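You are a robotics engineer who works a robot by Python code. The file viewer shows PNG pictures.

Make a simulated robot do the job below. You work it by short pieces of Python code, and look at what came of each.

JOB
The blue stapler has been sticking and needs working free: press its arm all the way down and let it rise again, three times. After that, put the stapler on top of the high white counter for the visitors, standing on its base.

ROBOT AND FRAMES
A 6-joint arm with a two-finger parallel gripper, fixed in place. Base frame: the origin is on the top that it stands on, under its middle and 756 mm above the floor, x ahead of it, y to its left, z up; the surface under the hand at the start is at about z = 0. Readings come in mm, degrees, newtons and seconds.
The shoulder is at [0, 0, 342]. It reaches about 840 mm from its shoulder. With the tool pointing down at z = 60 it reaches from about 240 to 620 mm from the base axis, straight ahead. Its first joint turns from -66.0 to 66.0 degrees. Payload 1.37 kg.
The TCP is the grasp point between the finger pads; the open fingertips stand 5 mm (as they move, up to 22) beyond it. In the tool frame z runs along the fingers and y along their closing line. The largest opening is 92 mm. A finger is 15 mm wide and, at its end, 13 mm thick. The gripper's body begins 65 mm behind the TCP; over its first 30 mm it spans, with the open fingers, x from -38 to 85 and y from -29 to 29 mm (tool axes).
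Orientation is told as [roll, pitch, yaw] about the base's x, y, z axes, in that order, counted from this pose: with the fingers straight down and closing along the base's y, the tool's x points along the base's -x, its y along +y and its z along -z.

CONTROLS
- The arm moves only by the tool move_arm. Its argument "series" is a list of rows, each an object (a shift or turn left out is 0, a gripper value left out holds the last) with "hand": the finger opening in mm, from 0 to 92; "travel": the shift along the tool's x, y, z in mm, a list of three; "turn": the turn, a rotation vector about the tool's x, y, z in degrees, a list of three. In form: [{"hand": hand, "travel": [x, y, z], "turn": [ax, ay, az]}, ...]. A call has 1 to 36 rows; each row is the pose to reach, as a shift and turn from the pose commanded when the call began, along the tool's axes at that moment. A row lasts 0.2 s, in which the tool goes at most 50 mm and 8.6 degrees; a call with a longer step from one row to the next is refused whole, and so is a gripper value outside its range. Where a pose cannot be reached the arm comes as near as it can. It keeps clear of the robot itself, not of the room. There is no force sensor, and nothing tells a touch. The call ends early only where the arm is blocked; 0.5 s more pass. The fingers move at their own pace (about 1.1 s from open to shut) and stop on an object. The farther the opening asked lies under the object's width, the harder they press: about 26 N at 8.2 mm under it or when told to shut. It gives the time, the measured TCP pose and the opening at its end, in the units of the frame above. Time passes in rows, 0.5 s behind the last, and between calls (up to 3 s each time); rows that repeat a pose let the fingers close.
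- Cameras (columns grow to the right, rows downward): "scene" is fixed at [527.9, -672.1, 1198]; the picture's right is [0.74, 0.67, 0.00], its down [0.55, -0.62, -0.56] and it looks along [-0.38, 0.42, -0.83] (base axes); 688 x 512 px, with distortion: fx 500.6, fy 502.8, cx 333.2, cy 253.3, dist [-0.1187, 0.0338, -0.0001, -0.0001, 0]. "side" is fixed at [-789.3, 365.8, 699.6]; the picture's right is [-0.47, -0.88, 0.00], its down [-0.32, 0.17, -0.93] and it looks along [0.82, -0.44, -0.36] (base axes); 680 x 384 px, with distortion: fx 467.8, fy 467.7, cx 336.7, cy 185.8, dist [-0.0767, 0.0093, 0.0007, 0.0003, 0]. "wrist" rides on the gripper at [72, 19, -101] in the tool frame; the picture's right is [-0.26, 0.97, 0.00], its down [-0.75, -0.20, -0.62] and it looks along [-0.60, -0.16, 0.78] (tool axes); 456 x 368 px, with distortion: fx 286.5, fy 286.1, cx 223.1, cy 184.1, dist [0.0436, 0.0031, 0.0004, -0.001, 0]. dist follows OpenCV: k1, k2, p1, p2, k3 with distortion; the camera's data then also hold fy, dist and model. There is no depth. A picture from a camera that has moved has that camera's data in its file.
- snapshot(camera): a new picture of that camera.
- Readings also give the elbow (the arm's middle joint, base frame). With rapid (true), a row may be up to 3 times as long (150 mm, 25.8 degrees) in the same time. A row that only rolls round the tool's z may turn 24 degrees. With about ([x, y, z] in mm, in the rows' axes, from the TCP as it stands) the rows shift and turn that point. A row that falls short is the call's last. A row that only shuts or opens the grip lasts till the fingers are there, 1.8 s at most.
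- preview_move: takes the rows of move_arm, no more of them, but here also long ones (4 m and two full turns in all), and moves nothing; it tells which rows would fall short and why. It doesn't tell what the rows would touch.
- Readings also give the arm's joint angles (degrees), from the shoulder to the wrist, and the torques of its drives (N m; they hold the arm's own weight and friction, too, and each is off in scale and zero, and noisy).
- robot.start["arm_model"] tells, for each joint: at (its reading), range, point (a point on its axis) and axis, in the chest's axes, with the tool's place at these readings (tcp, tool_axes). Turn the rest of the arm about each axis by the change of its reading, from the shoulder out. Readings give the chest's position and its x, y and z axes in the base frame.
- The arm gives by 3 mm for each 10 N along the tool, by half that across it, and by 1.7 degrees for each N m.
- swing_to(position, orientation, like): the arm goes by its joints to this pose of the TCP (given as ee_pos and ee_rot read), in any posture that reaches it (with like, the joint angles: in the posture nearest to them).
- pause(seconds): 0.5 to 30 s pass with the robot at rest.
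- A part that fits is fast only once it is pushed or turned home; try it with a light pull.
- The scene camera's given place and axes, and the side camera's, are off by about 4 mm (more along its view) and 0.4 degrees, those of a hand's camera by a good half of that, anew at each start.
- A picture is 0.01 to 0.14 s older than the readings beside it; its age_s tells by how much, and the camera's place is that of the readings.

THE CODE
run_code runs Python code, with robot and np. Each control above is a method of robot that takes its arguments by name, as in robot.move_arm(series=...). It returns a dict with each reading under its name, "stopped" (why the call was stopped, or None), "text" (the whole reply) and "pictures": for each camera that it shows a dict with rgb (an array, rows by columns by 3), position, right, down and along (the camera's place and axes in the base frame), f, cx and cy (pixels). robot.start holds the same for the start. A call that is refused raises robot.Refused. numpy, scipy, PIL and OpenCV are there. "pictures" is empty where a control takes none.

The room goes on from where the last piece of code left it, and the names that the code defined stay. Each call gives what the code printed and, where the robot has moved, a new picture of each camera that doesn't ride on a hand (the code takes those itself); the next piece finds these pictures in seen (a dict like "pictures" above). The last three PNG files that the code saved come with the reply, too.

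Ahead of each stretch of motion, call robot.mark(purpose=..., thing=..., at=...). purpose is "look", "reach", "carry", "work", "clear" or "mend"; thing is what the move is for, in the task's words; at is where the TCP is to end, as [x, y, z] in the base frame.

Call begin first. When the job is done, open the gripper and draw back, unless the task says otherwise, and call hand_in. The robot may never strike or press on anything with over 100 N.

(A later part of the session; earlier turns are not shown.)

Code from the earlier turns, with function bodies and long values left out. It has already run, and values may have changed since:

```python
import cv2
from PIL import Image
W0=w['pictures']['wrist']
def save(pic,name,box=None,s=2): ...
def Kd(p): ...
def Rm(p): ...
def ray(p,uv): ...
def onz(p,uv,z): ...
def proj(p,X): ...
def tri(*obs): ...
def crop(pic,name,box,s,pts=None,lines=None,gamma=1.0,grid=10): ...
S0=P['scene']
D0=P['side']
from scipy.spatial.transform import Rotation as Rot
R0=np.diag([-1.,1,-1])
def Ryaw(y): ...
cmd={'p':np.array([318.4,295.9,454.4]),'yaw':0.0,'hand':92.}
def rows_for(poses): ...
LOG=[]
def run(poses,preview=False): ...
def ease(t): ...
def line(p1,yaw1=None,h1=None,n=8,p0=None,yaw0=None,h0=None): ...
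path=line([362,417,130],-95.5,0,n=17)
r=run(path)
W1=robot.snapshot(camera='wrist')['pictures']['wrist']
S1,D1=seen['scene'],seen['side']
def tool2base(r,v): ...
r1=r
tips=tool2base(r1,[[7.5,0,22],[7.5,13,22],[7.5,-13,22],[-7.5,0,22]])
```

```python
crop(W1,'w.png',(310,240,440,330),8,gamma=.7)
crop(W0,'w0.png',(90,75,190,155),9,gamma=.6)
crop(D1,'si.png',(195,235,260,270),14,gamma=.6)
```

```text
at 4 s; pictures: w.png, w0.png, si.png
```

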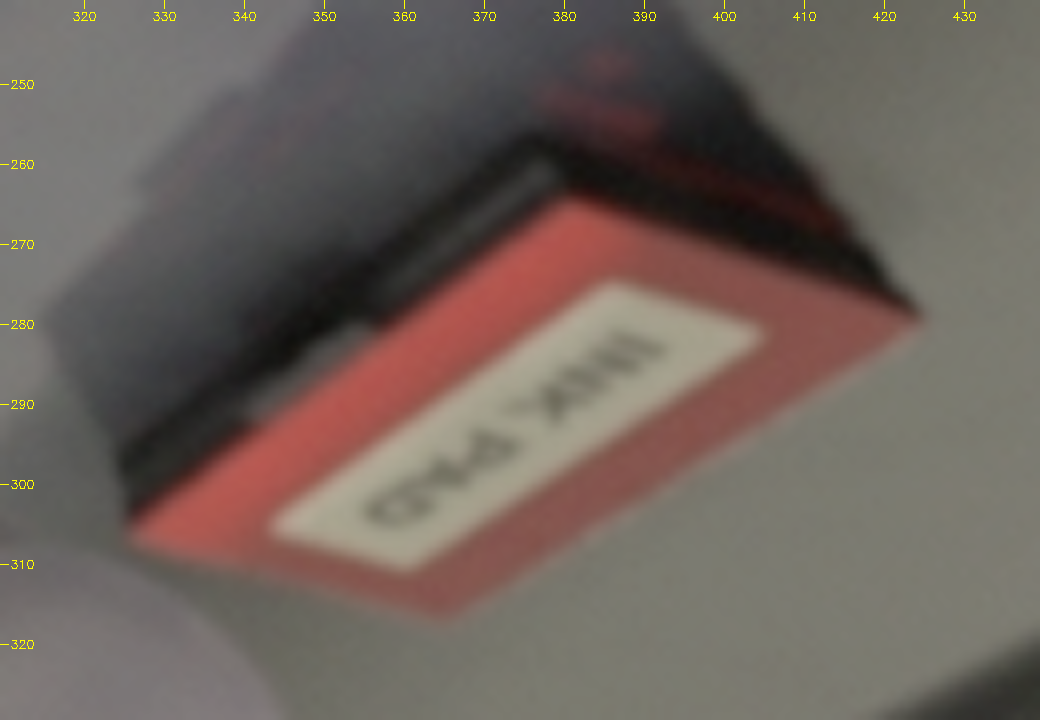

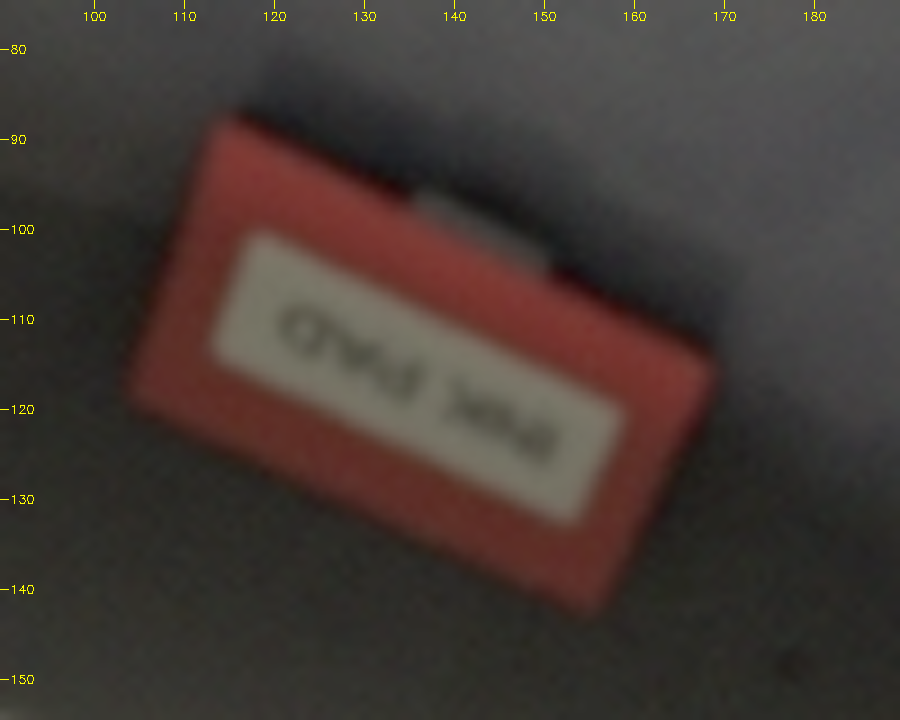

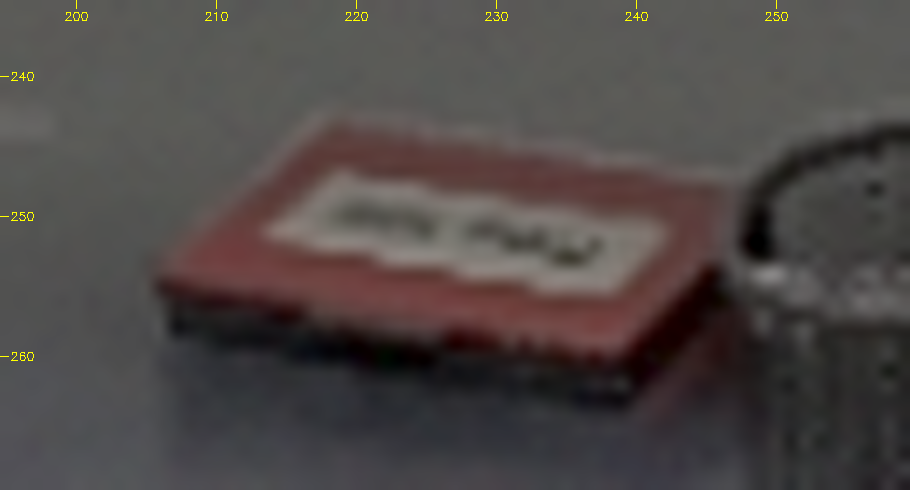

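```python
crop(W1,'w.png',(20,80,120,305),5,gamma=.7)
crop(W0,'w0.png',(270,0,456,170),6,gamma=.8)
crop(D1,'si.png',(0,255,115,335),10,gamma=.8)
```

```text
at 4 s; pictures: w.png, w0.png, si.png
```

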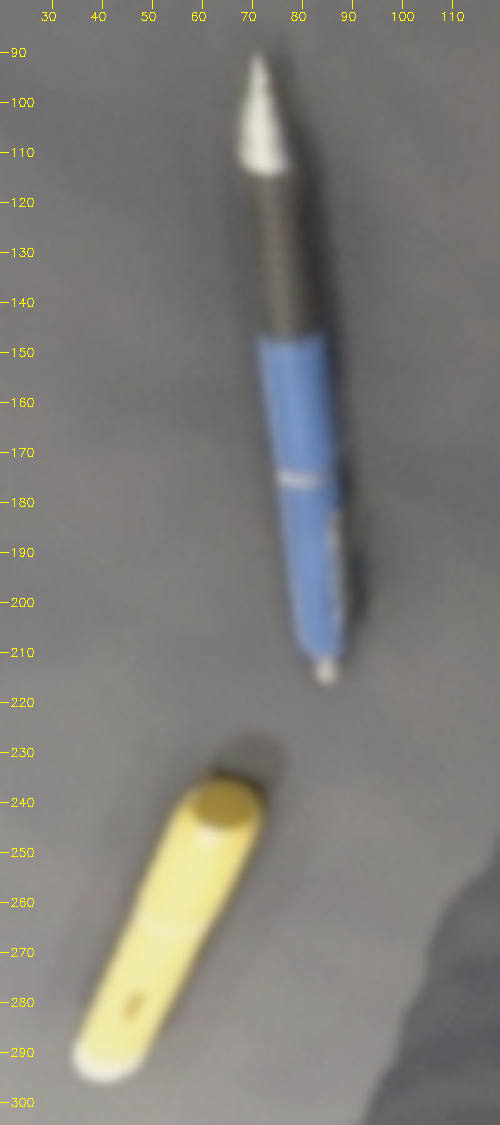

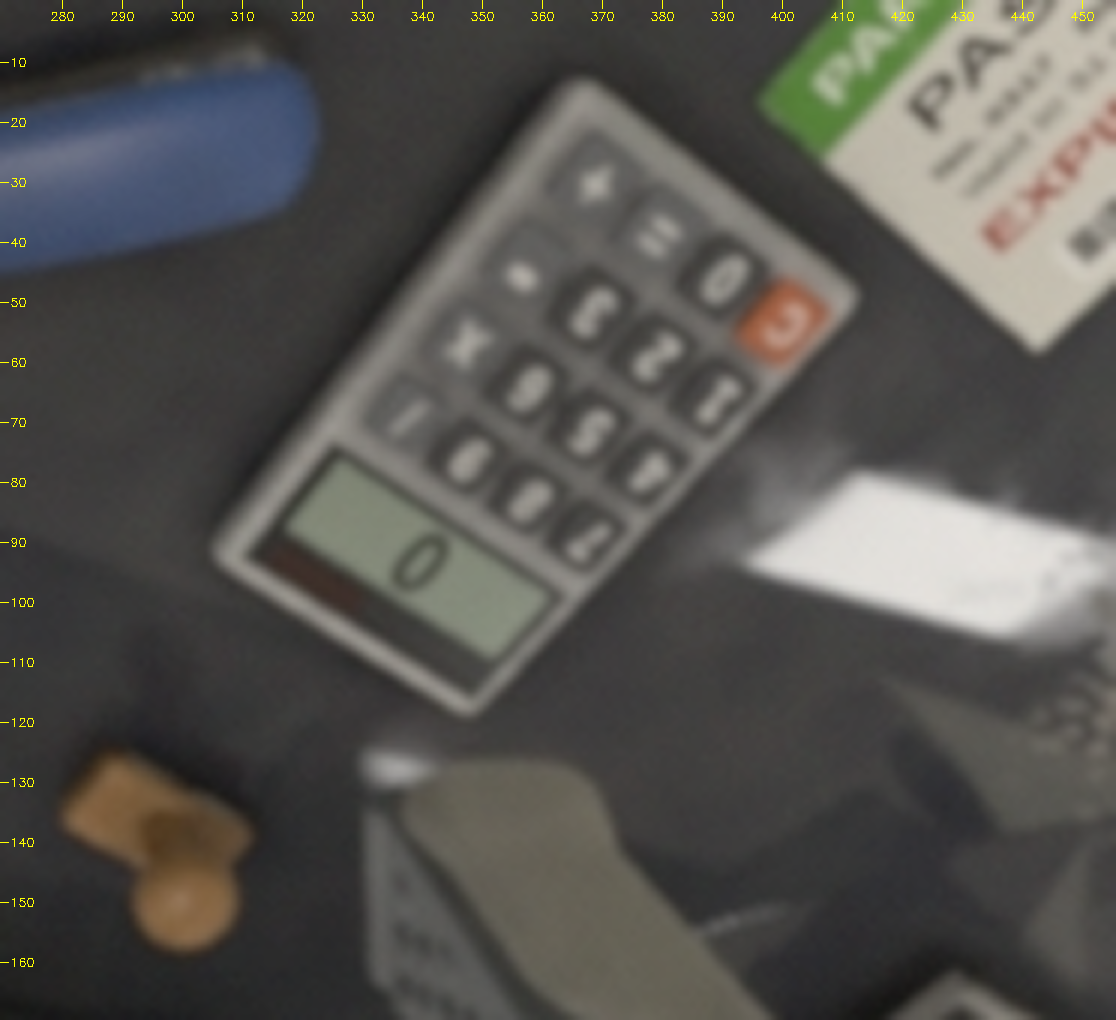

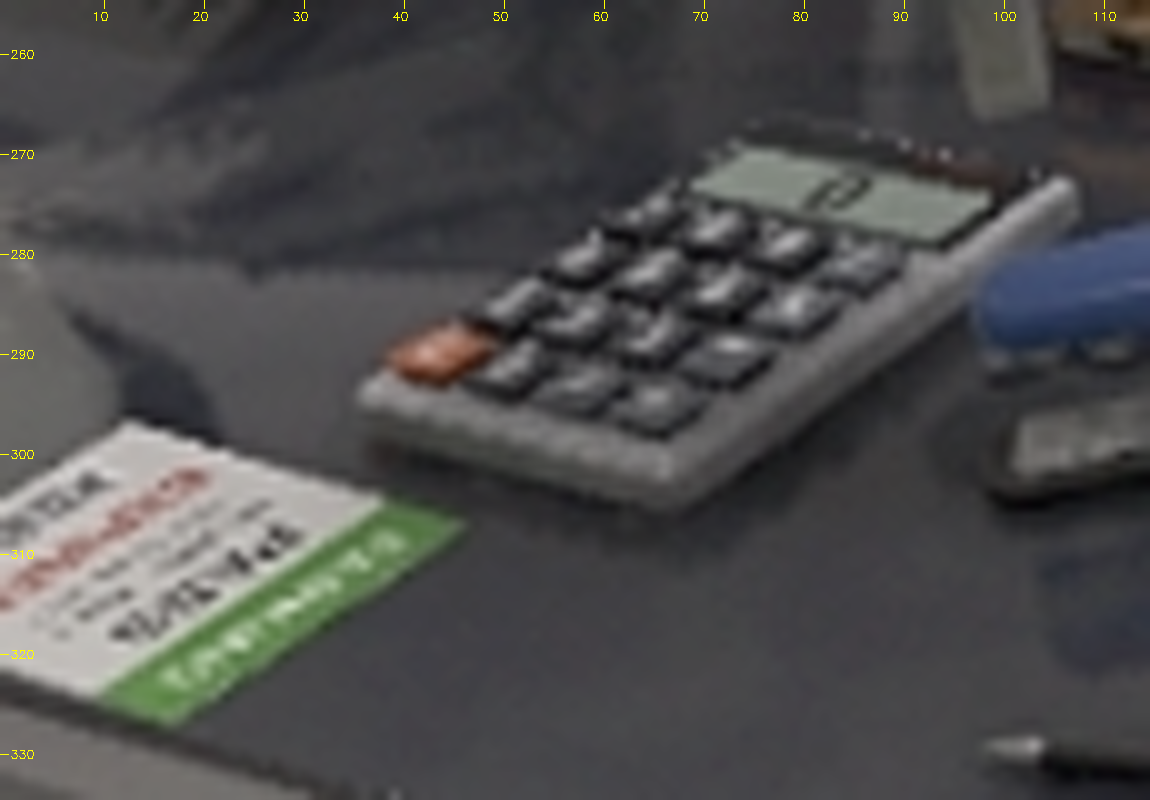

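```python
from scipy.optimize import least_squares
cams={'S':S0,'D':D0,'W0':W0,'W1':W1}
grp={'S':0,'D':1,'W0':2,'W1':2}
T={
'ink1':{'W1':(385.5,274),'W0':(159.3,119.5),'D':(213,251.5)},
'ink2':{'W1':(406,280.7),'W0':(153.3,133.5),'D':(218.3,246.8)},
'ink3':{'W1':(360.5,311.5),'W0':(112.3,114),'D':(242.8,250.7)},
'ink4':{'W1':(342,306),'W0':(117.8,99.3),'D':(238.5,255.8)},
'pentip':{'W1':(71,90),'D':(97.5,329.2),'S':(500.5,195)},
'penend':{'W1':(84.7,214.5),'D':(154.3,333.5),'S':(459,203.2)},
'penblue':{'W1':(77.7,146.5),'D':(116.5,330.7),'S':(486.3,198)},
'pass1':{'W0':(395.5,17),'D':(46.5,307),'S':(560.7,202.8)},
'pass2':{'W0':(442.5,59),'D':(12.5,296.5),'S':(597.7,202.7)},
'pass3':{'W0':(406.5,26.5),'D':(38.3,304.4),'S':(568.4,202.8)},
'C':{'W0':(400.3,53.7),'D':(43.5,289.5),'S':(579.2,206.5)},
'zero':{'W0':(339.5,93.5),'D':(83.5,274),'S':(577.8,234)},
'stamp':{'W0':(300.5,149.7),'D':(112.8,242)},
'c1':{'S':(95.5,263),'D':(606.5,226)},'c2':{'S':(67.5,386.5),'D':(583.5,182)},
'b1':{'S':(178.7,272),'D':(512,204)},'b2':{'S':(249.5,266),'D':(445,198)},'b3':{'S':(251.5,356.5),'D':(447,169.5)},'b4':{'S':(172.5,362.5),'D':(505,174.5)},
'paper':{'S':(299,259),'D':(399,200)},
'c3':{'W0':(393,289),'D':(62,164.5)},
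}
def adj(p,d):
    R=Rm(p);q=dict(p)
    q['position']=np.array(p['position'])+R.T@d[:3]
    R2=Rot.from_rotvec(np.radians(d[3:6])).as_matrix()@R
    q['right'],q['down'],q['along']=R2
    return q
def solve(T,extra):
    names=list(T)
    X0=np.array([tri(*[(cams[c],u) for c,u in T[n].items()])[0] for n in names])
    def res(x):
        C={c:adj(p,x[6*grp[c]:6*grp[c]+6]) for c,p in cams.items()}
        X=dict(zip(names,x[20:].reshape(-1,3)));o=[]
        for n in names:
            for c,u in T[n].items(): o+=list((proj(C[c],X[n])[0]-u)/0.6)
        for g,s in enumerate([1,1,.6]): o+=list(x[6*g:6*g+6]/(s*np.array([3,3,5,.3,.3,.3])))
        o+=extra(C,X,x)
        return np.array(o)
    s=least_squares(res,np.r_[np.zeros(18),257,20,X0.ravel()])
    C={c:adj(p,s.x[6*grp[c]:6*grp[c]+6]) for c,p in cams.items()}
    return s,C,dict(zip(names,s.x[20:].reshape(-1,3)))
def extra(C,X,x):
    o=[(X[k][2]-.5)/1 for k in('pass1','pass2','pass3')]
    o+=[(X[k][2]-x[18])/1 for k in('c1','c2','c3','paper')]
    o+=[(X[k][2]-X['b1'][2])/.5 for k in('b2','b3','b4')]
    tp=tool2base(r1,[[7.5,0,x[19]],[0,0,x[19]]])
    o+=list((proj(C['W1'],tp[0])[0]-(221.3,137))/np.array([1.5,3]))
    o+=list((proj(C['D'],tp[1])[0]-(100.7,264.7))/1)
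    o+=list((proj(C['S'],tp[1])[0]-(538.7,200.7))/1.5)
    o+=[(x[19]-21)/1.5]
    return o
s,C,X=solve(T,extra)
print(s.cost,s.x[:18].reshape(3,6).round(2),s.x[18:20])
for n in X: print(n,X[n].round(1),[(c,(proj(C[c],X[n])[0]-u).round(1).tolist()) for c,u in T[n].items()])
```

```text
13.166276295067659 [[ 0.37  0.92  1.08  0.25 -0.33  0.26]
 [ 0.14 -0.01 -0.85 -0.01 -0.01 -0.07]
 [-1.66 -1.08 -2.72 -0.    0.19  0.06]] [256.78962085  21.04782943]
ink1 [464.5 118.1  16.2] [('W1', [-0.2, 0.1]), ('W0', [-0.2, 0.5]), ('D', [-0.4, 0.4])]
ink2 [488.6  94.3  16.1] [('W1', [0.3, -0.0]), ('W0', [-0.1, -0.6]), ('D', [0.1, -0.0])]
ink3 [427.6  34.7  17.5] [('W1', [0.1, 0.1]), ('W0', [0.3, -0.3]), ('D', [0.4, -0.1])]
ink4 [404.3  57.8  16.8] [('W1', [-0.2, -0.1]), ('W0', [-0.3, 0.4]), ('D', [-0.5, 0.2])]
pentip [242.9 451.2   5.4] [('W1', [0.0, 0.1]), ('D', [-0.5, -0.1]), ('S', [-0.4, 0.3])]
penend [164.5 332.5   5.6] [('W1', [0.1, 0.3]), ('D', [-0.4, 0.4]), ('S', [0.2, 0.3])]
penblue [215.3 407.9   7.3] [('W1', [-0.2, -0.4]), ('D', [0.7, -0.7]), ('S', [-0.5, 0.0])]
pass1 [4.042e+02 5.663e+02 4.000e-01] [('W0', [-0.1, 0.0]), ('D', [-0.0, 0.0]), ('S', [0.0, -0.2])]
pass2 [4.972e+02 6.526e+02 6.000e-01] [('W0', [-0.1, -0.0]), ('D', [0.0, 0.1]), ('S', [0.2, -0.1])]
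pass3 [424.1 585.4   0.6] [('W0', [0.0, 0.0]), ('D', [0.4, 0.4]), ('S', [0.5, -0.4])]
C [458.3 570.8  22. ] [('W0', [0.1, 0.1]), ('D', [0.0, 0.1]), ('S', [-0.1, -0.0])]
zero [503.6 472.5  17.5] [('W0', [0.1, -0.1]), ('D', [0.1, -0.0]), ('S', [0.1, 0.0])]
stamp [582.1 383.4  59. ] [('W0', [-0.0, 0.0]), ('D', [-0.0, -0.0])]
c1 [-273.4 -580.5  257. ] [('S', [0.3, 0.1]), ('D', [0.3, -0.0])]
c2 [ -69.  -785.7  256.4] [('S', [-0.2, -0.1]), ('D', [-0.3, -0.2])]
b1 [-102.9 -466.8  268.7] [('S', [0.2, -0.0]), ('D', [0.3, -0.1])]
b2 [   1.2 -350.8  268.6] [('S', [0.0, -0.0]), ('D', [0.0, -0.1])]
b3 [ 159.6 -492.7  268.7] [('S', [0.1, 0.0]), ('D', [0.1, 0.2])]
b4 [  53.1 -608.3  268.7] [('S', [-0.1, -0.0]), ('D', [-0.2, 0.0])]
paper [  63.8 -260.   257.3] [('S', [-0.1, 0.2]), ('D', [-0.2, 0.3])]
c3 [794.1 487.6 256.5] [('W0', [-0.0, -0.2]), ('D', [-0.1, -0.6])]
at 4 s; pictures: none, as the robot has not moved
```

```python
def bluemask(p,box,thr=None):
    im=p['rgb'].astype(float);b=im[...,2]-(im[...,0]+im[...,1])/2
    m=np.zeros(b.shape);sl=(slice(box[1],box[3]),slice(box[0],box[2]))
    m[sl]=b[sl];return m
boxes={'S':(498,200,545,246),'D':(92,271,160,293),'W0':(222,3,330,56),'W1':(190,67,290,220)}
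from scipy.ndimage import map_coordinates
B={c:bluemask(cams[c],boxes[c]) for c in cams}
for c in B: print(c,np.percentile(B[c][B[c]!=0],[10,30,60,90]))
# W1 outline points
for z in (40,45,50):
    print(z,'left',[onz(C['W1'],u,z).round(1).tolist() for u in [(198.3,92),(204,115),(211.5,137)]])
    print(z,'right',[onz(C['W1'],u,z).round(1).tolist() for u in [(249,80),(260,120),(270,160),(279.5,204)]])
    print(z,'nose',onz(C['W1'],(222,69.5),z).round(1))
    print(z,'W0',[onz(C['W0'],u,z).round(1).tolist() for u in [(233,26),(270,17.5),(312,10.5),(236,50),(275,44.5),(314,35.5),(323,21),(230,37)]])
print('base W1',[onz(C['W1'],u,3).round(1).tolist() for u in [(218,43),(199,62),(245,53),(255,98)]])
print('anvil',tri((C['W1'],(204.5,61.5)),(C['D'],(101.3,302))),tri((C['W1'],(237.5,50.5)),(C['D'],(101.5,296))))
print('base D',[onz(C['D'],u,0).round(1).tolist() for u in [(101,305.3),(130,299.3),(156,294)]])
print('base S',[onz(C['S'],u,0).round(1).tolist() for u in [(535.5,224.5),(517,241.5)]])
```

```text
S [ 1.  2.  3. 43.]
D [-0.5  2.5 19.5 40.5]
W0 [-2.5 -1.  19.5 35. ]
W1 [-17.5  -3.5   2.   55. ]
40 left [[344.3, 426.3, 40.0], [341.3, 409.5, 40.0], [339.6, 391.1, 40.0]]
40 right [[379.0, 421.8, 40.0], [377.9, 391.5, 40.0], [375.6, 355.0, 40.0], [371.2, 305.1, 40.0]]
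40 nose [364.7 434.4  40. ]
40 W0 [[335.8, 304.9, 40.0], [340.0, 363.2, 40.0], [348.3, 426.5, 40.0], [371.0, 301.3, 40.0], [380.0, 365.1, 40.0], [383.8, 427.4, 40.0], [367.1, 442.1, 40.0], [349.6, 296.4, 40.0]]
45 left [[345.4, 428.0, 45.0], [342.5, 411.6, 45.0], [340.8, 393.6, 45.0]]
45 right [[379.2, 423.5, 45.0], [378.1, 394.1, 45.0], [375.9, 358.5, 45.0], [371.6, 309.9, 45.0]]
45 nose [365.3 435.8  45. ]
45 W0 [[334.9, 305.0, 45.0], [339.0, 362.8, 45.0], [347.3, 425.4, 45.0], [369.8, 301.4, 45.0], [378.6, 364.6, 45.0], [382.5, 426.3, 45.0], [365.9, 440.8, 45.0], [348.6, 296.6, 45.0]]
50 left [[346.5, 429.6, 50.0], [343.7, 413.7, 50.0], [342.0, 396.2, 50.0]]
50 right [[379.4, 425.3, 50.0], [378.3, 396.6, 50.0], [376.2, 362.0, 50.0], [372.0, 314.7, 50.0]]
50 nose [365.8 437.2  50. ]
50 W0 [[334.1, 305.1, 50.0], [338.1, 362.3, 50.0], [346.3, 424.3, 50.0], [368.5, 301.5, 50.0], [377.3, 364.1, 50.0], [381.1, 425.2, 50.0], [364.7, 439.6, 50.0], [347.6, 296.8, 50.0]]
base W1 [[364.4, 442.1, 3.0], [346.1, 435.1, 3.0], [380.7, 428.7, 3.0], [377.8, 393.1, 3.0]]
anvil (array([351. , 435.4,   8.7]), [array([-0. , -0.1]), array([ 0., -0.])]) (array([376.5, 433.7,  10.5]), [array([0.3, 0.6]), array([-0.2,  0.1])])
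base D [[350.1, 437.8, 0.0], [344.5, 367.5, 0.0], [338.8, 302.8, 0.0]]
base S [[385.3, 430.5, 0.0], [374.3, 334.2, 0.0]]
at 4 s; pictures: none, as the robot has not moved
```

```python
from scipy.interpolate import PchipInterpolator
def contour(p,box,thr):
    m=bluemask(p,box);u=cv2.resize(m,None,fx=8,fy=8,interpolation=cv2.INTER_CUBIC)>thr
    cs,_=cv2.findContours(u.astype(np.uint8),cv2.RETR_EXTERNAL,cv2.CHAIN_APPROX_NONE)
    c=max(cs,key=cv2.contourArea)[:,0].astype(float);return (c+.5)/8-.5
thr={'S':22,'D':19,'W0':15,'W1':20}
CT={c:contour(cams[c],boxes[c],thr[c]) for c in cams}
ph=np.radians(np.arange(0,360,7.5));Dv=np.c_[np.cos(ph),np.sin(ph)]
sup={c:(CT[c]@Dv.T).max(0) for c in CT}
use={c:np.ones(len(ph),bool) for c in CT}
dg=np.degrees(ph);use['W1']=~((dg>80)&(dg<172))
def cover(x):
    x0,y0,th,L,w,zb0,zb1,rn,rr=x[:9];top=PchipInterpolator([0,.25,.5,.7,.85,1],x[9:15])
    t=(1-np.cos(np.linspace(0,np.pi,50)))/2;s=t*L
    k=np.ones_like(s);a=s>L-rn;k[a]=(1-np.clip((s[a]-(L-rn))/rn,0,1)**2.5)**.4
    a=s<rr;k[a]=(1-np.clip((rr-s[a])/rr,0,1)**4)**.25
    zb=zb0+(zb1-zb0)*t;zt=top(t)
    an=np.linspace(0,2*np.pi,32,endpoint=False);e=2/x[15]
    cy=np.sign(np.cos(an))*abs(np.cos(an))**e;cz=np.sign(np.sin(an))*abs(np.sin(an))**e
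    Y=(w*k)[:,None]*cy;Z=((zb+zt)/2)[:,None]+((zt-zb)/2*k)[:,None]*cz;Sx=s[:,None]+0*Y
    c,sn=np.cos(np.radians(th)),np.sin(np.radians(th))
    return np.c_[(x0+Sx*c-Y*sn).ravel(),(y0+Sx*sn+Y*c).ravel(),Z.ravel()]
xi=np.array([351,298,85,141,18,28,43,14,5,46,53,58,60,60,57,3.5])
sg=np.array([20,20,10,20,5,10,10,5,3,6,6,6,6,6,6,1])
def res(x):
    Pn=cover(x);return np.r_[np.concatenate([((proj(C[c],Pn)@Dv.T).max(0)-sup[c])[use[c]] for c in CT]),(x-xi)/sg]
f=least_squares(res,xi,loss='soft_l1');print(f.x.round(1),np.abs(f.fun).mean())
xs=f.x;ax=np.array([np.cos(np.radians(xs[2])),np.sin(np.radians(xs[2])),0]);rear=np.array([xs[0],xs[1],0])
print('nose',rear+ax*xs[3],'press',rear+ax*(xs[3]-20),'mid',rear+ax*xs[3]/2)
Pn=cover(xs).reshape(50,32,3)
for c,nm,b,sc in [('D','si.png',(88,266,168,316),12),('W1','w.png',(170,25,300,225),5),('S','sc.png',(490,195,555,255),12)]:
    crop(C[c],nm,b,sc,gamma=.65,lines=[Pn[i] for i in range(0,50,7)]+[Pn[:,j] for j in (0,8,16,24)])
```

```text
[353.9 297.2  85.7 141.   16.8  29.4  44.5  13.3   9.8  43.4  50.7  58.5
  61.8  60.4  58.1   2.4] 0.27814080917551115
nose [364.42341374 437.76967909   0.        ] press [362.92486364 417.82589942   0.        ] mid [359.14273202 367.49057915   0.        ]
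at 4 s; pictures: si.png, w.png, sc.png
```

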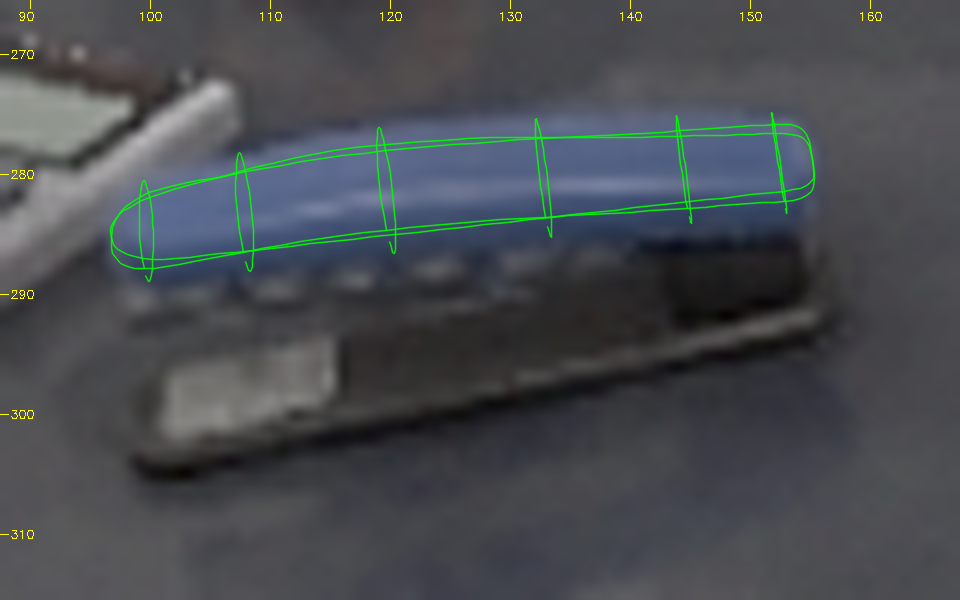

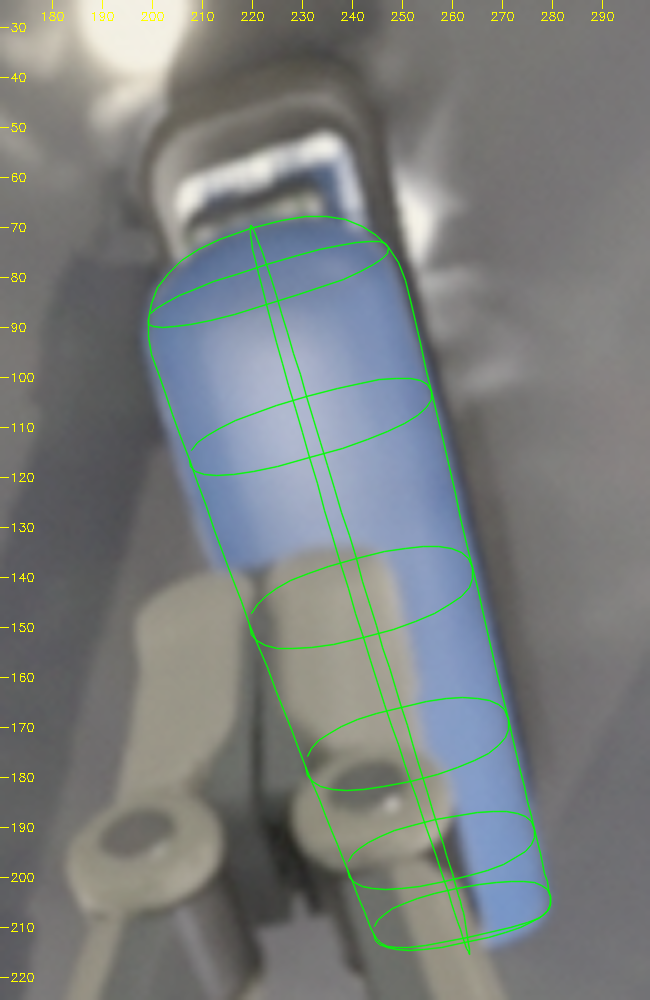

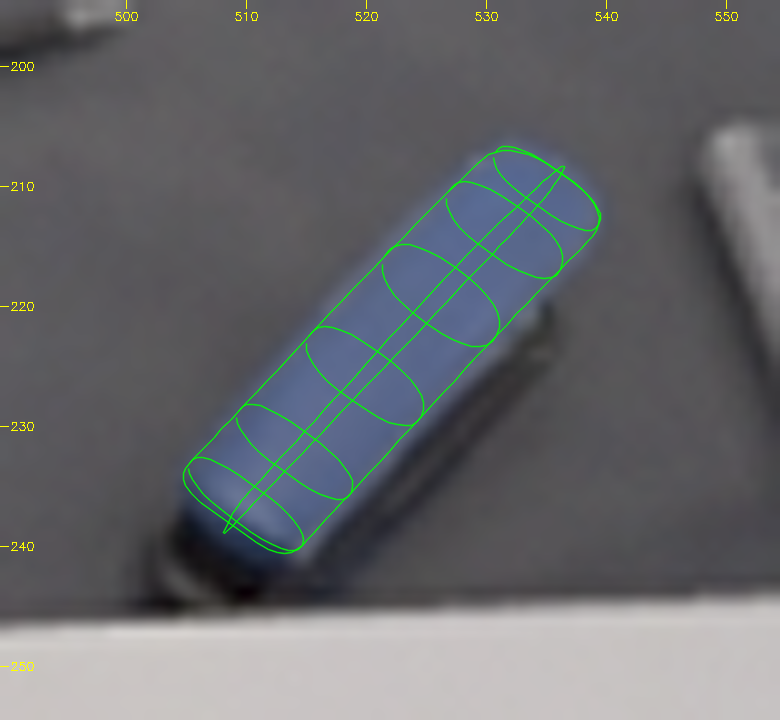

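```python
def pp(z):
    # press path: follows the hinge's arc forward as the arm sinks
    k=np.clip((81-z)/22,0,1);fw=4.5*(1-(1-k)**1.6)
    return np.array([363.0,413.5,z])+ax*fw
YAW=-95.2
robot.mark(purpose='work',thing='blue stapler arm, press 1',at=pp(51).tolist())
zs=[125,114,102,92,85,79,73,67,61,56,52.5,51]
path=[(pp(z)+(np.array([-1,3.5,0])*max(0,(z-92)/38)),YAW,0) for z in zs]
r=run(path)
def look(tag=''):
    global Wn,Dn,Sn
    Wn=adj(robot.snapshot(camera='wrist')['pictures']['wrist'],s.x[12:18])
    Dn=adj(robot.snapshot(camera='side')['pictures']['side'],s.x[6:12])
    Sn=adj(robot.snapshot(camera='scene')['pictures']['scene'],s.x[0:6])
look();Wp1,Dp1=Wn,Dn
crop(Wn,'w.png',(130,40,340,260),4,gamma=.7)
crop(Dn,'si.png',(88,256,168,316),12,gamma=.6)
```

```text
cmd [363.3 418.   51. ] -95.2 0 | t 6.5 pos [363.1, 419.1, 64.2] rot [0.2, -0.5, -95.3] w 0.0 stopped None
   q [-49.2, 68.2, 0.0, 69.8, -0.6, 42.3, 145.0] tau [-0.71, -0.68, 0.28, -0.23, 0.06, -1.76, 0.16]
at 7 s; pictures: scene, side, w.png, si.png
```

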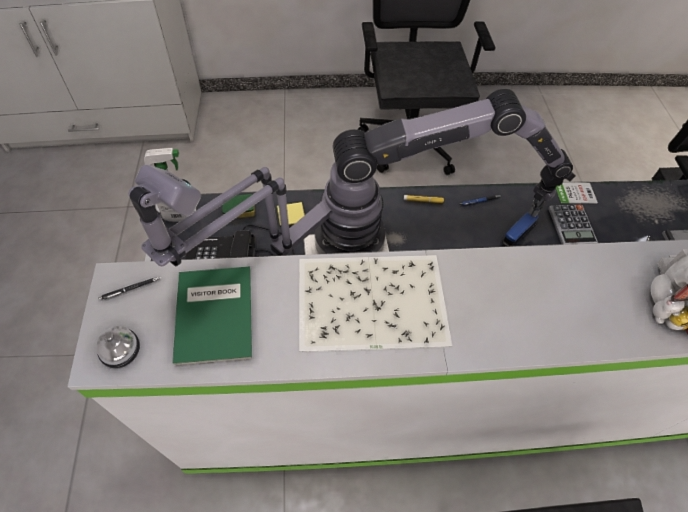

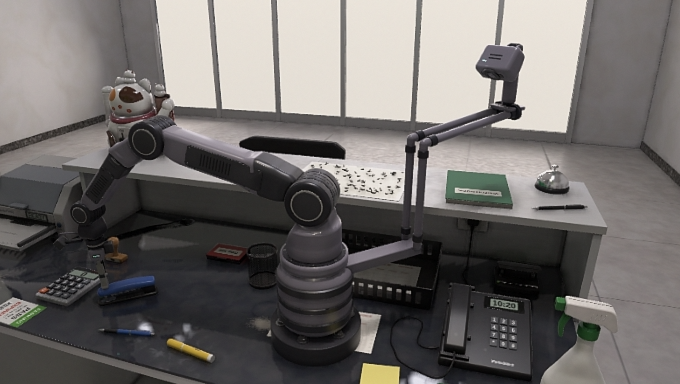

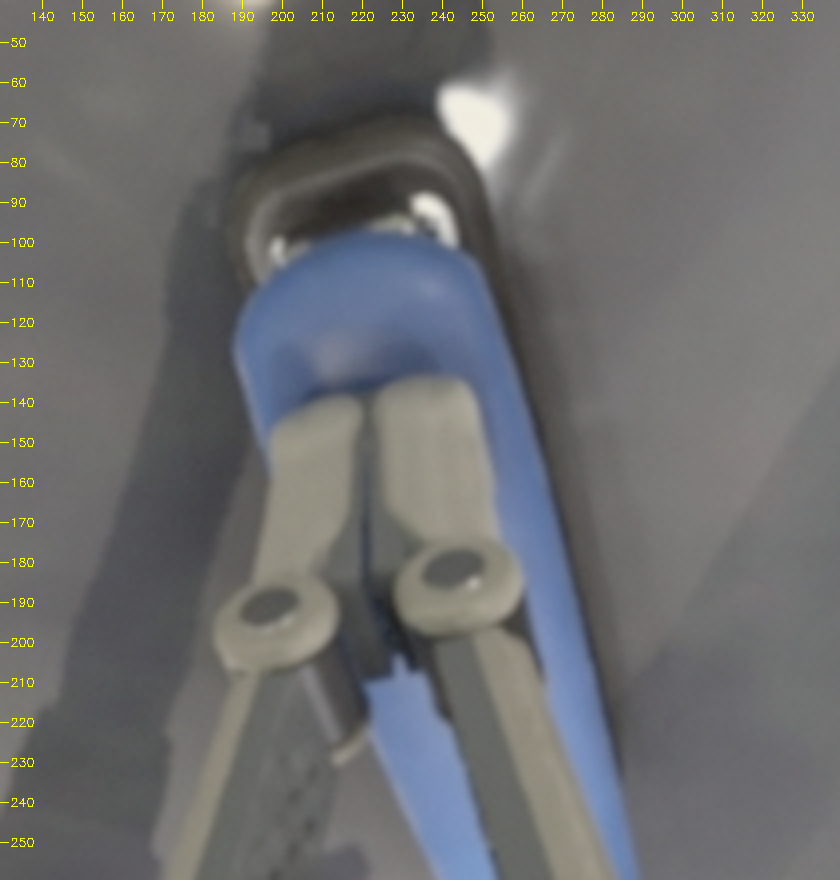

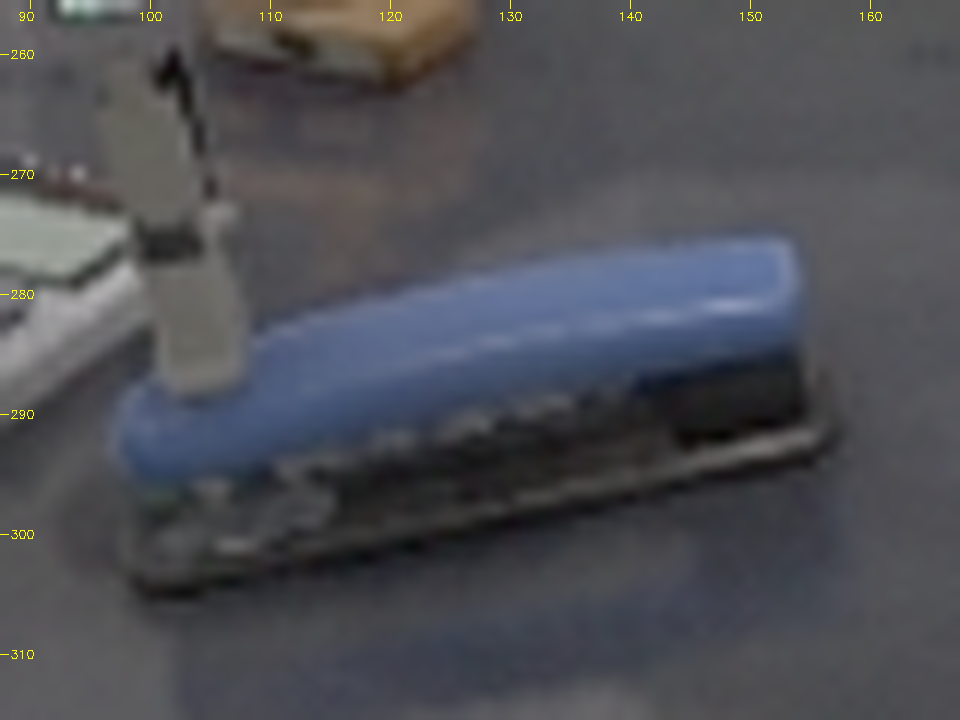

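```python
robot.mark(purpose='work',thing='blue stapler arm, press 1',at=pp(45).tolist())
r=run([(pp(z),YAW,0) for z in (48,45)])
look();Wp2,Dp2=Wn,Dn
crop(Wn,'w.png',(130,40,340,260),4,gamma=.7)
crop(Dn,'si.png',(88,256,168,316),12,gamma=.6)
```

```text
cmd [363.3 418.   45. ] -95.2 0 | t 7.5 pos [363.6, 419.6, 65.0] rot [0.3, -0.5, -95.4] w 0.0 stopped stopped in row 2: the arm was blocked; the commanded pose is now the measured one
   q [-49.3, 68.2, 0.0, 69.4, -0.7, 42.6, 145.2] tau [0.04, -12.08, 0.29, -1.84, -0.04, 0.11, 0.1]
time_s: 7.5
ee_pos: [363.6, 419.6, 65.0]
ee_rot: [0.3, -0.5, -95.4]
width: 0.0
joint angles: [-49.3, 68.2, 0.0, 69.4, -0.7, 42.6, 145.2]
joint torques: [0.04, -12.08, 0.29, -1.84, -0.04, 0.11, 0.1]
elbow: [224.8, 260.2, 448.0]
joints allow a turn about the tool's z of: [20.0, -310.0]
chest position: [-0.4, 0.3, 342.0]
chest axes: [[1.0, 0.0, 0.0], [0.0, 1.0, 0.0], [0.0, 0.0, 1.0]]
stopped in row 2: the arm was blocked; the commanded pose is now the measured one
at 8 s; pictures: scene, side, w.png, si.png
```

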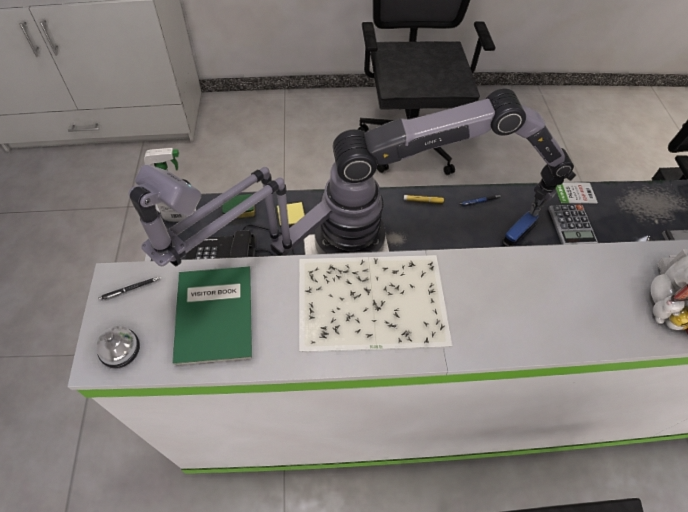

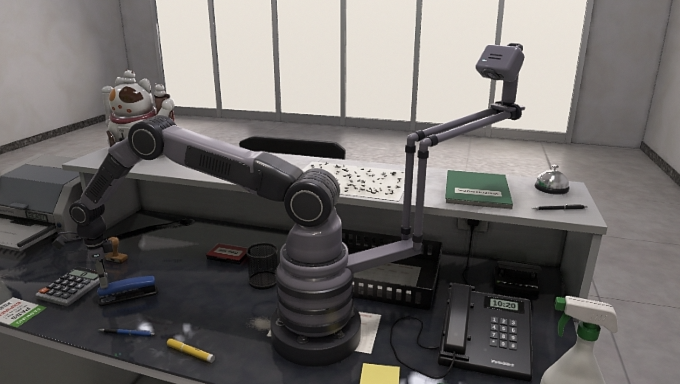

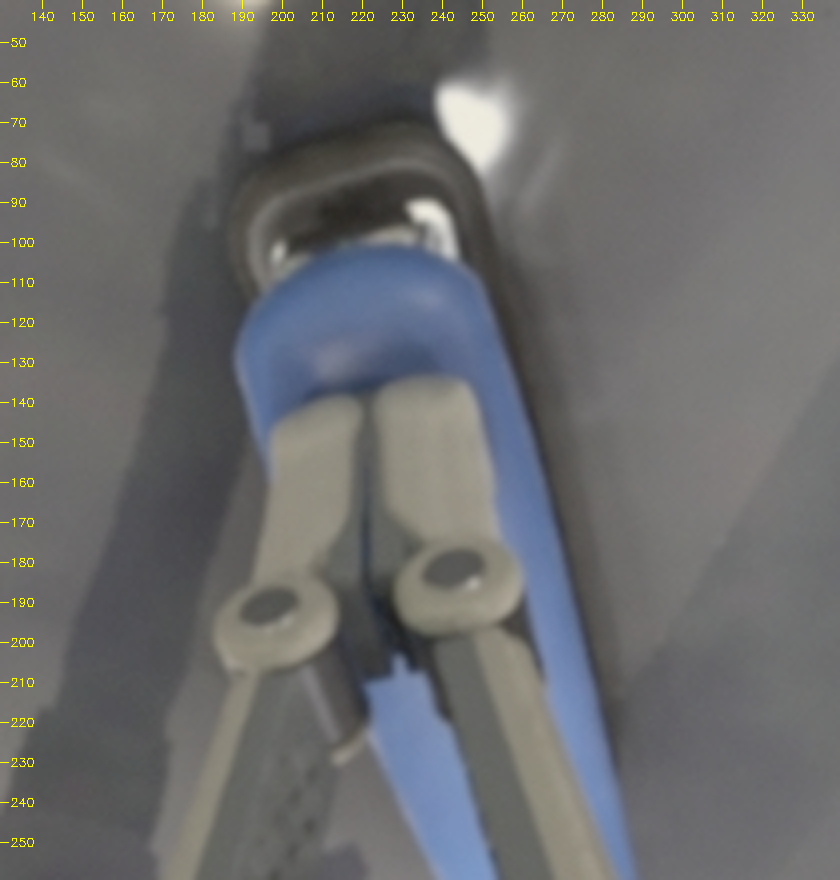

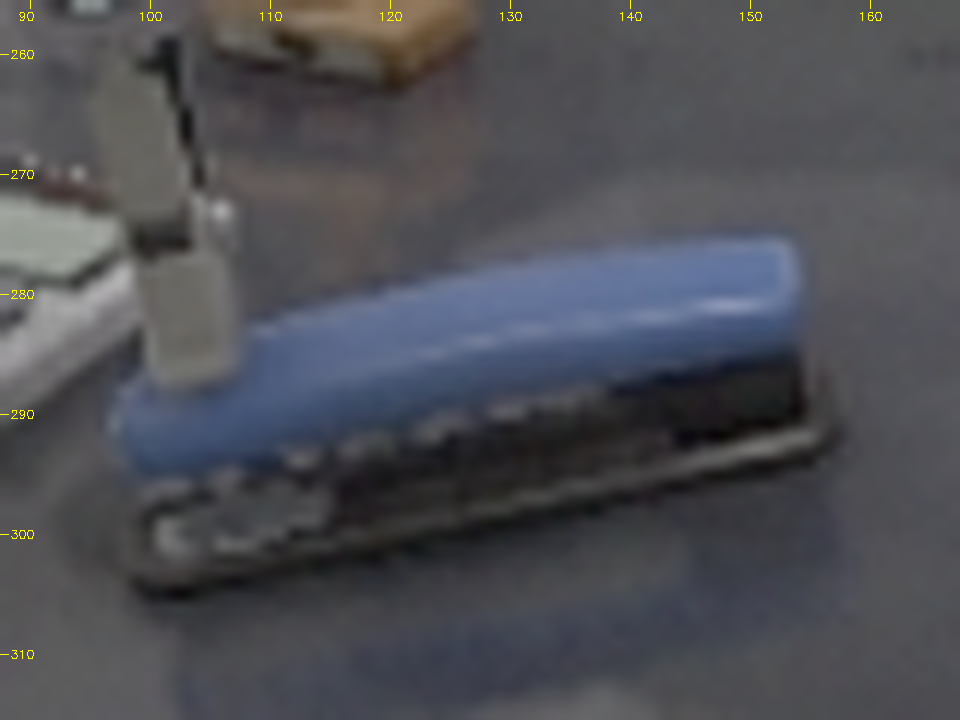

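```python
cmd['p']=np.array([363.6,419.6,65.0]);cmd['yaw']=-95.4
def avg(cam,n=12):
    ps=[robot.snapshot(camera=cam)['pictures'][cam] for i in range(n)]
    p=dict(ps[0]);p['rgb']=np.mean([q['rgb'].astype(float) for q in ps],0)
    print(cam,np.std([q['rgb'].astype(float) for q in ps],0).mean());return p
Da=avg('side');Wa=avg('wrist')
def tile(pics,box,sc,name,lo=0,hi=255,interp=cv2.INTER_CUBIC,axis=0):
    o=[]
    for p in pics:
        im=np.clip((p['rgb'][box[1]:box[3],box[0]:box[2]].astype(float)-lo)/(hi-lo),0,1)**.8*255
        im=cv2.resize(im.astype(np.uint8),None,fx=sc,fy=sc,interpolation=interp)
        for x in range((box[0]//5+1)*5,box[2],5): a=int((x-box[0]+.5)*sc);cv2.line(im,(a,0),(a,6),(255,255,0));cv2.putText(im,str(x),(a-12,18),0,.35,(255,255,0))
        for y in range((box[1]//5+1)*5,box[3],5): a=int((y-box[1]+.5)*sc);cv2.line(im,(0,a),(6,a),(255,255,0));cv2.putText(im,str(y),(8,a+4),0,.35,(255,255,0))
        o.append(im)
    Image.fromarray(np.concatenate(o,axis)).save(name)
tile([D0,D1,Dp1,Da],(92,282,162,308),14,'si.png',10,130)
tile([Wp1,Wa],(180,65,260,125),10,'w.png',10,220)
tile([W1],(185,35,265,95),10,'w1.png',10,255)
```

```text
side 0.7160771932228582
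wrist 3.9019348178917763
at 8 s; pictures: si.png, w.png, w1.png
```

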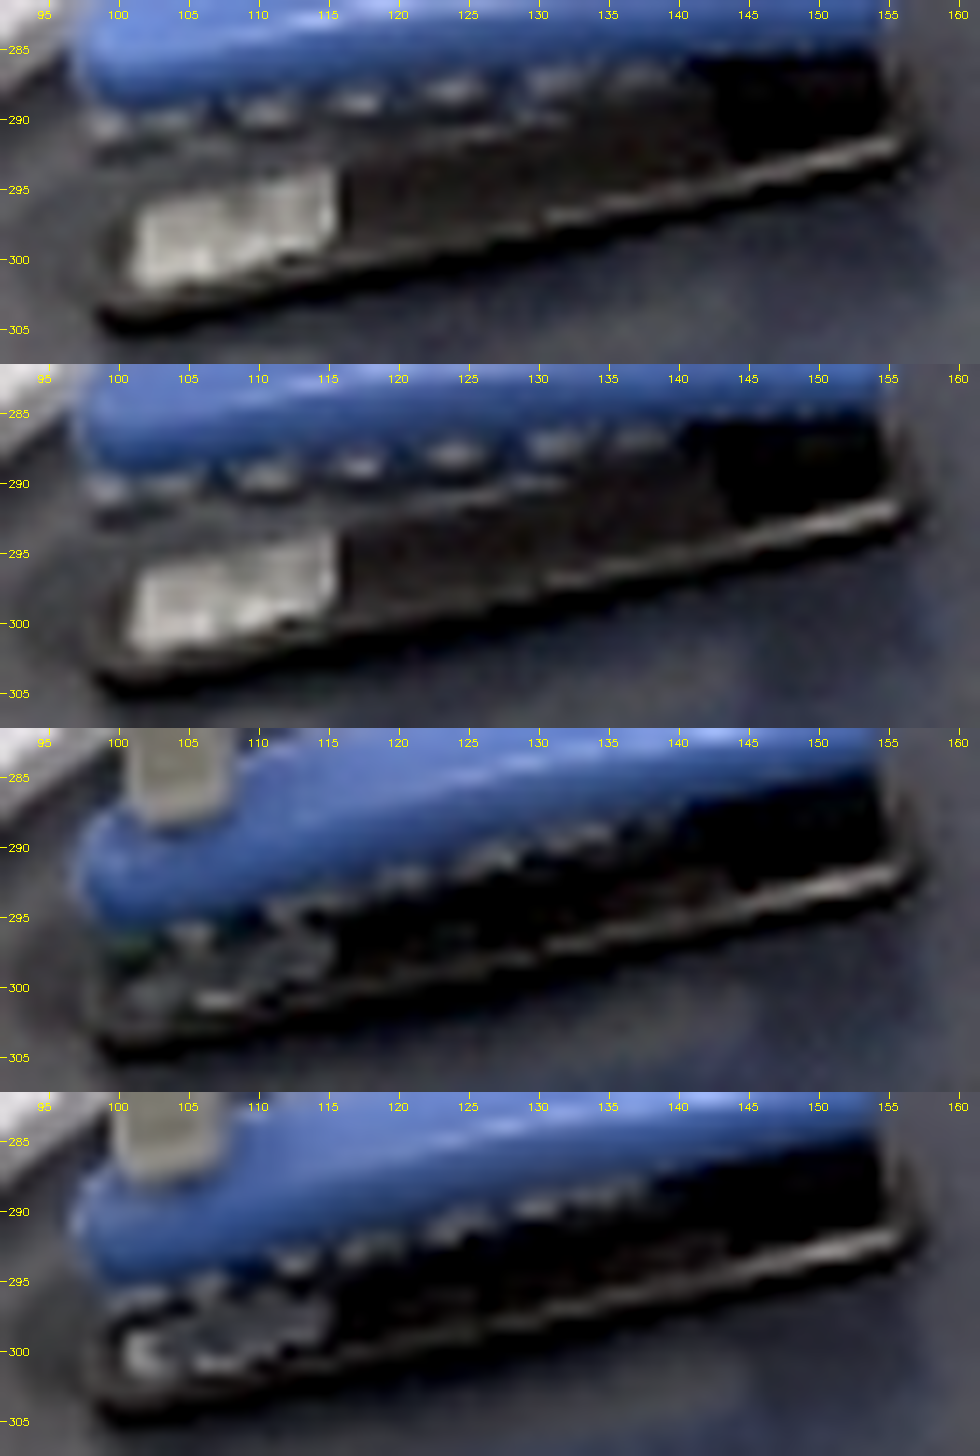

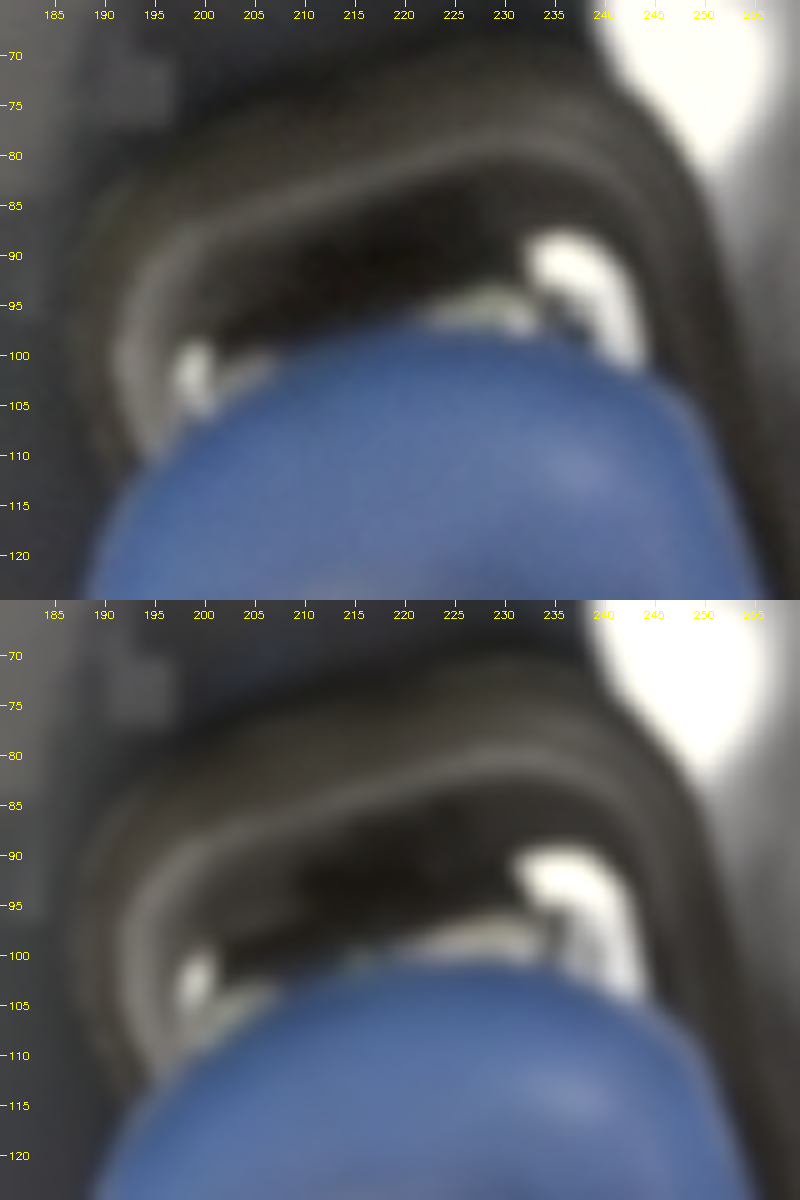

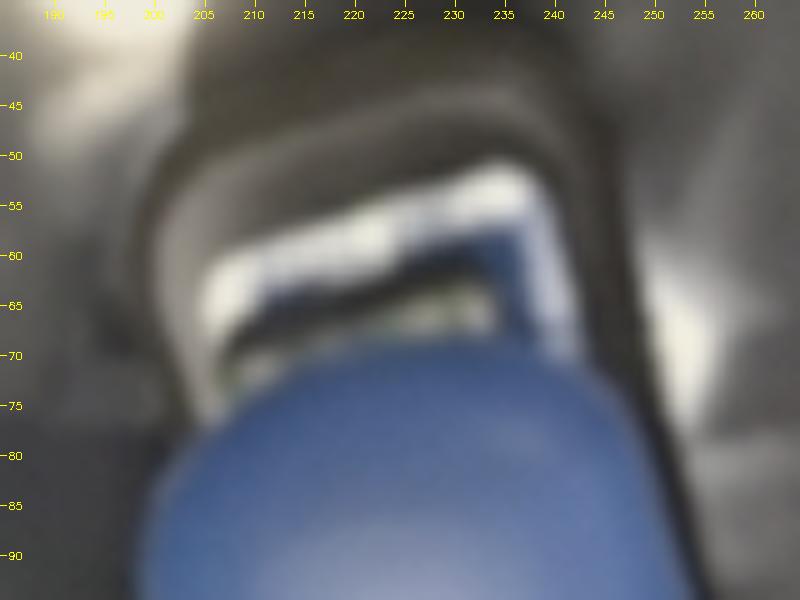

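```python
print('mag front bottom near, rest',tri((C['W1'],(206.5,67.3)),(C['D'],(99,293.2))))
print('mag front top near, rest',tri((C['W1'],(207.5,71.5)),(C['D'],(98.3,290.7))))
for z in (8,10,12,15,18):
    print(z,'pressed mag corners',onz(Wp1,(201.3,97.5),z).round(1),onz(Wp1,(232,88.5),z).round(1),' anvil',onz(Wp1,(196.5,98.5),z).round(1),onz(Wp1,(240,87),z).round(1))
for z in (25,28,31,34):
    print(z,'rest mag corners',onz(C['W1'],(206.5,67.3),z).round(1),onz(C['W1'],(232.5,59.5),z).round(1))
# edge rows of the blue cover in the side view
def edges(p,x):
    im=p['rgb'].astype(float);b=(im[...,2]-(im[...,0]+im[...,1])/2)[270:300,x]
    y=np.arange(270,300);yy=np.arange(270,299,.02);bb=np.interp(yy,y,b);k=yy[bb>18];return round(k.min(),2),round(k.max(),2)
for x in (99,101,110,115,120,130,140,150): print(x,[edges(p,x) for p in (D1,Dp1,Da)])
print(proj(C['D'],[[350,435,10],[350,435,20],[354,435,10]]))
```

```text
mag front bottom near, rest (array([354.8, 436.8,  32.9]), [array([0.4, 0.8]), array([-0.2,  0.1])])
mag front top near, rest (array([355.5, 436.6,  40.2]), [array([0., 0.]), array([-0.,  0.])])
8 pressed mag corners [353.7 435.7   8. ] [371.6 434.5   8. ]  anvil [350.9 436.2   8. ] [376.  433.7   8. ]
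10 pressed mag corners [354.1 436.5  10. ] [371.8 435.2  10. ]  anvil [351.3 436.9  10. ] [376.2 434.4  10. ]
12 pressed mag corners [354.5 437.2  12. ] [372.  435.9  12. ]  anvil [351.8 437.6  12. ] [376.3 435.2  12. ]
15 pressed mag corners [355.2 438.2  15. ] [372.3 437.   15. ]  anvil [352.5 438.6  15. ] [376.6 436.3  15. ]
18 pressed mag corners [355.8 439.3  18. ] [372.7 438.1  18. ]  anvil [353.2 439.7  18. ] [376.8 437.4  18. ]
25 rest mag corners [353.4 435.3  25. ] [372.  433.7  25. ]
28 rest mag corners [353.9 436.   28. ] [372.2 434.5  28. ]
31 rest mag corners [354.4 436.8  31. ] [372.5 435.3  31. ]
34 rest mag corners [354.9 437.6  34. ] [372.7 436.1  34. ]
99 [(np.float64(281.02), np.float64(288.72)), (np.float64(287.82), np.float64(295.04)), (np.float64(287.52), np.float64(294.44))]
101 [(np.float64(279.96), np.float64(289.14)), (np.float64(288.18), np.float64(295.36)), (np.float64(288.58), np.float64(294.8))]
110 [(np.float64(277.54), np.float64(287.88)), (np.float64(282.8), np.float64(293.52)), (np.float64(282.14), np.float64(293.06))]
115 [(np.float64(276.58), np.float64(287.52)), (np.float64(281.26), np.float64(292.04)), (np.float64(280.74), np.float64(291.42))]
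120 [(np.float64(275.78), np.float64(287.18)), (np.float64(279.8), np.float64(290.84)), (np.float64(279.42), np.float64(290.2))]
130 [(np.float64(274.8), np.float64(285.9)), (np.float64(277.44), np.float64(288.22)), (np.float64(277.18), np.float64(287.78))]
140 [(np.float64(274.52), np.float64(285.1)), (np.float64(275.8), np.float64(286.62)), (np.float64(275.68), np.float64(286.6))]
150 [(np.float64(274.66), np.float64(284.5)), (np.float64(274.78), np.float64(284.8)), (np.float64(274.76), np.float64(284.84))]
[[101.39693469 301.73200034]
 [100.62614296 298.41652633]
 [101.31219517 300.90971923]]
at 8 s; pictures: none, as the robot has not moved
```

```python
robot.mark(purpose='work',thing='blue stapler arm, let it rise 1',at=pp(88).tolist())
r=run([(pp(z),YAW,0) for z in (69,77,85,88)])
look();Wu1,Du1=Wn,Dn
for x in (101,110,120,130,150): print(x,[tuple(map(float,edges(p,x))) for p in (D1,Dp1,Dn)])
crop(Wn,'w.png',(130,40,340,260),4,gamma=.7)
crop(Dn,'si.png',(88,256,168,316),12,gamma=.6)
```

```text
cmd [363.  413.5  88. ] -95.2 0 | t 8.7 pos [362.4, 412.9, 86.3] rot [0.1, -0.6, -95.5] w 0.0 stopped None
   q [-48.9, 64.9, 0.0, 72.4, -0.7, 43.1, 144.8] tau [-0.09, -15.54, 0.42, -3.09, -0.02, -0.09, 0.11]
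101 [(279.96, 289.14), (288.18, 295.36), (281.18, 289.22)]
110 [(277.54, 287.88), (282.8, 293.52), (278.2, 287.86)]
120 [(275.78, 287.18), (279.8, 290.84), (275.76, 287.0)]
130 [(274.8, 285.9), (277.44, 288.22), (274.72, 285.76)]
150 [(274.66, 284.5), (274.78, 284.8), (274.56, 284.6)]
at 9 s; pictures: scene, side, w.png, si.png
```

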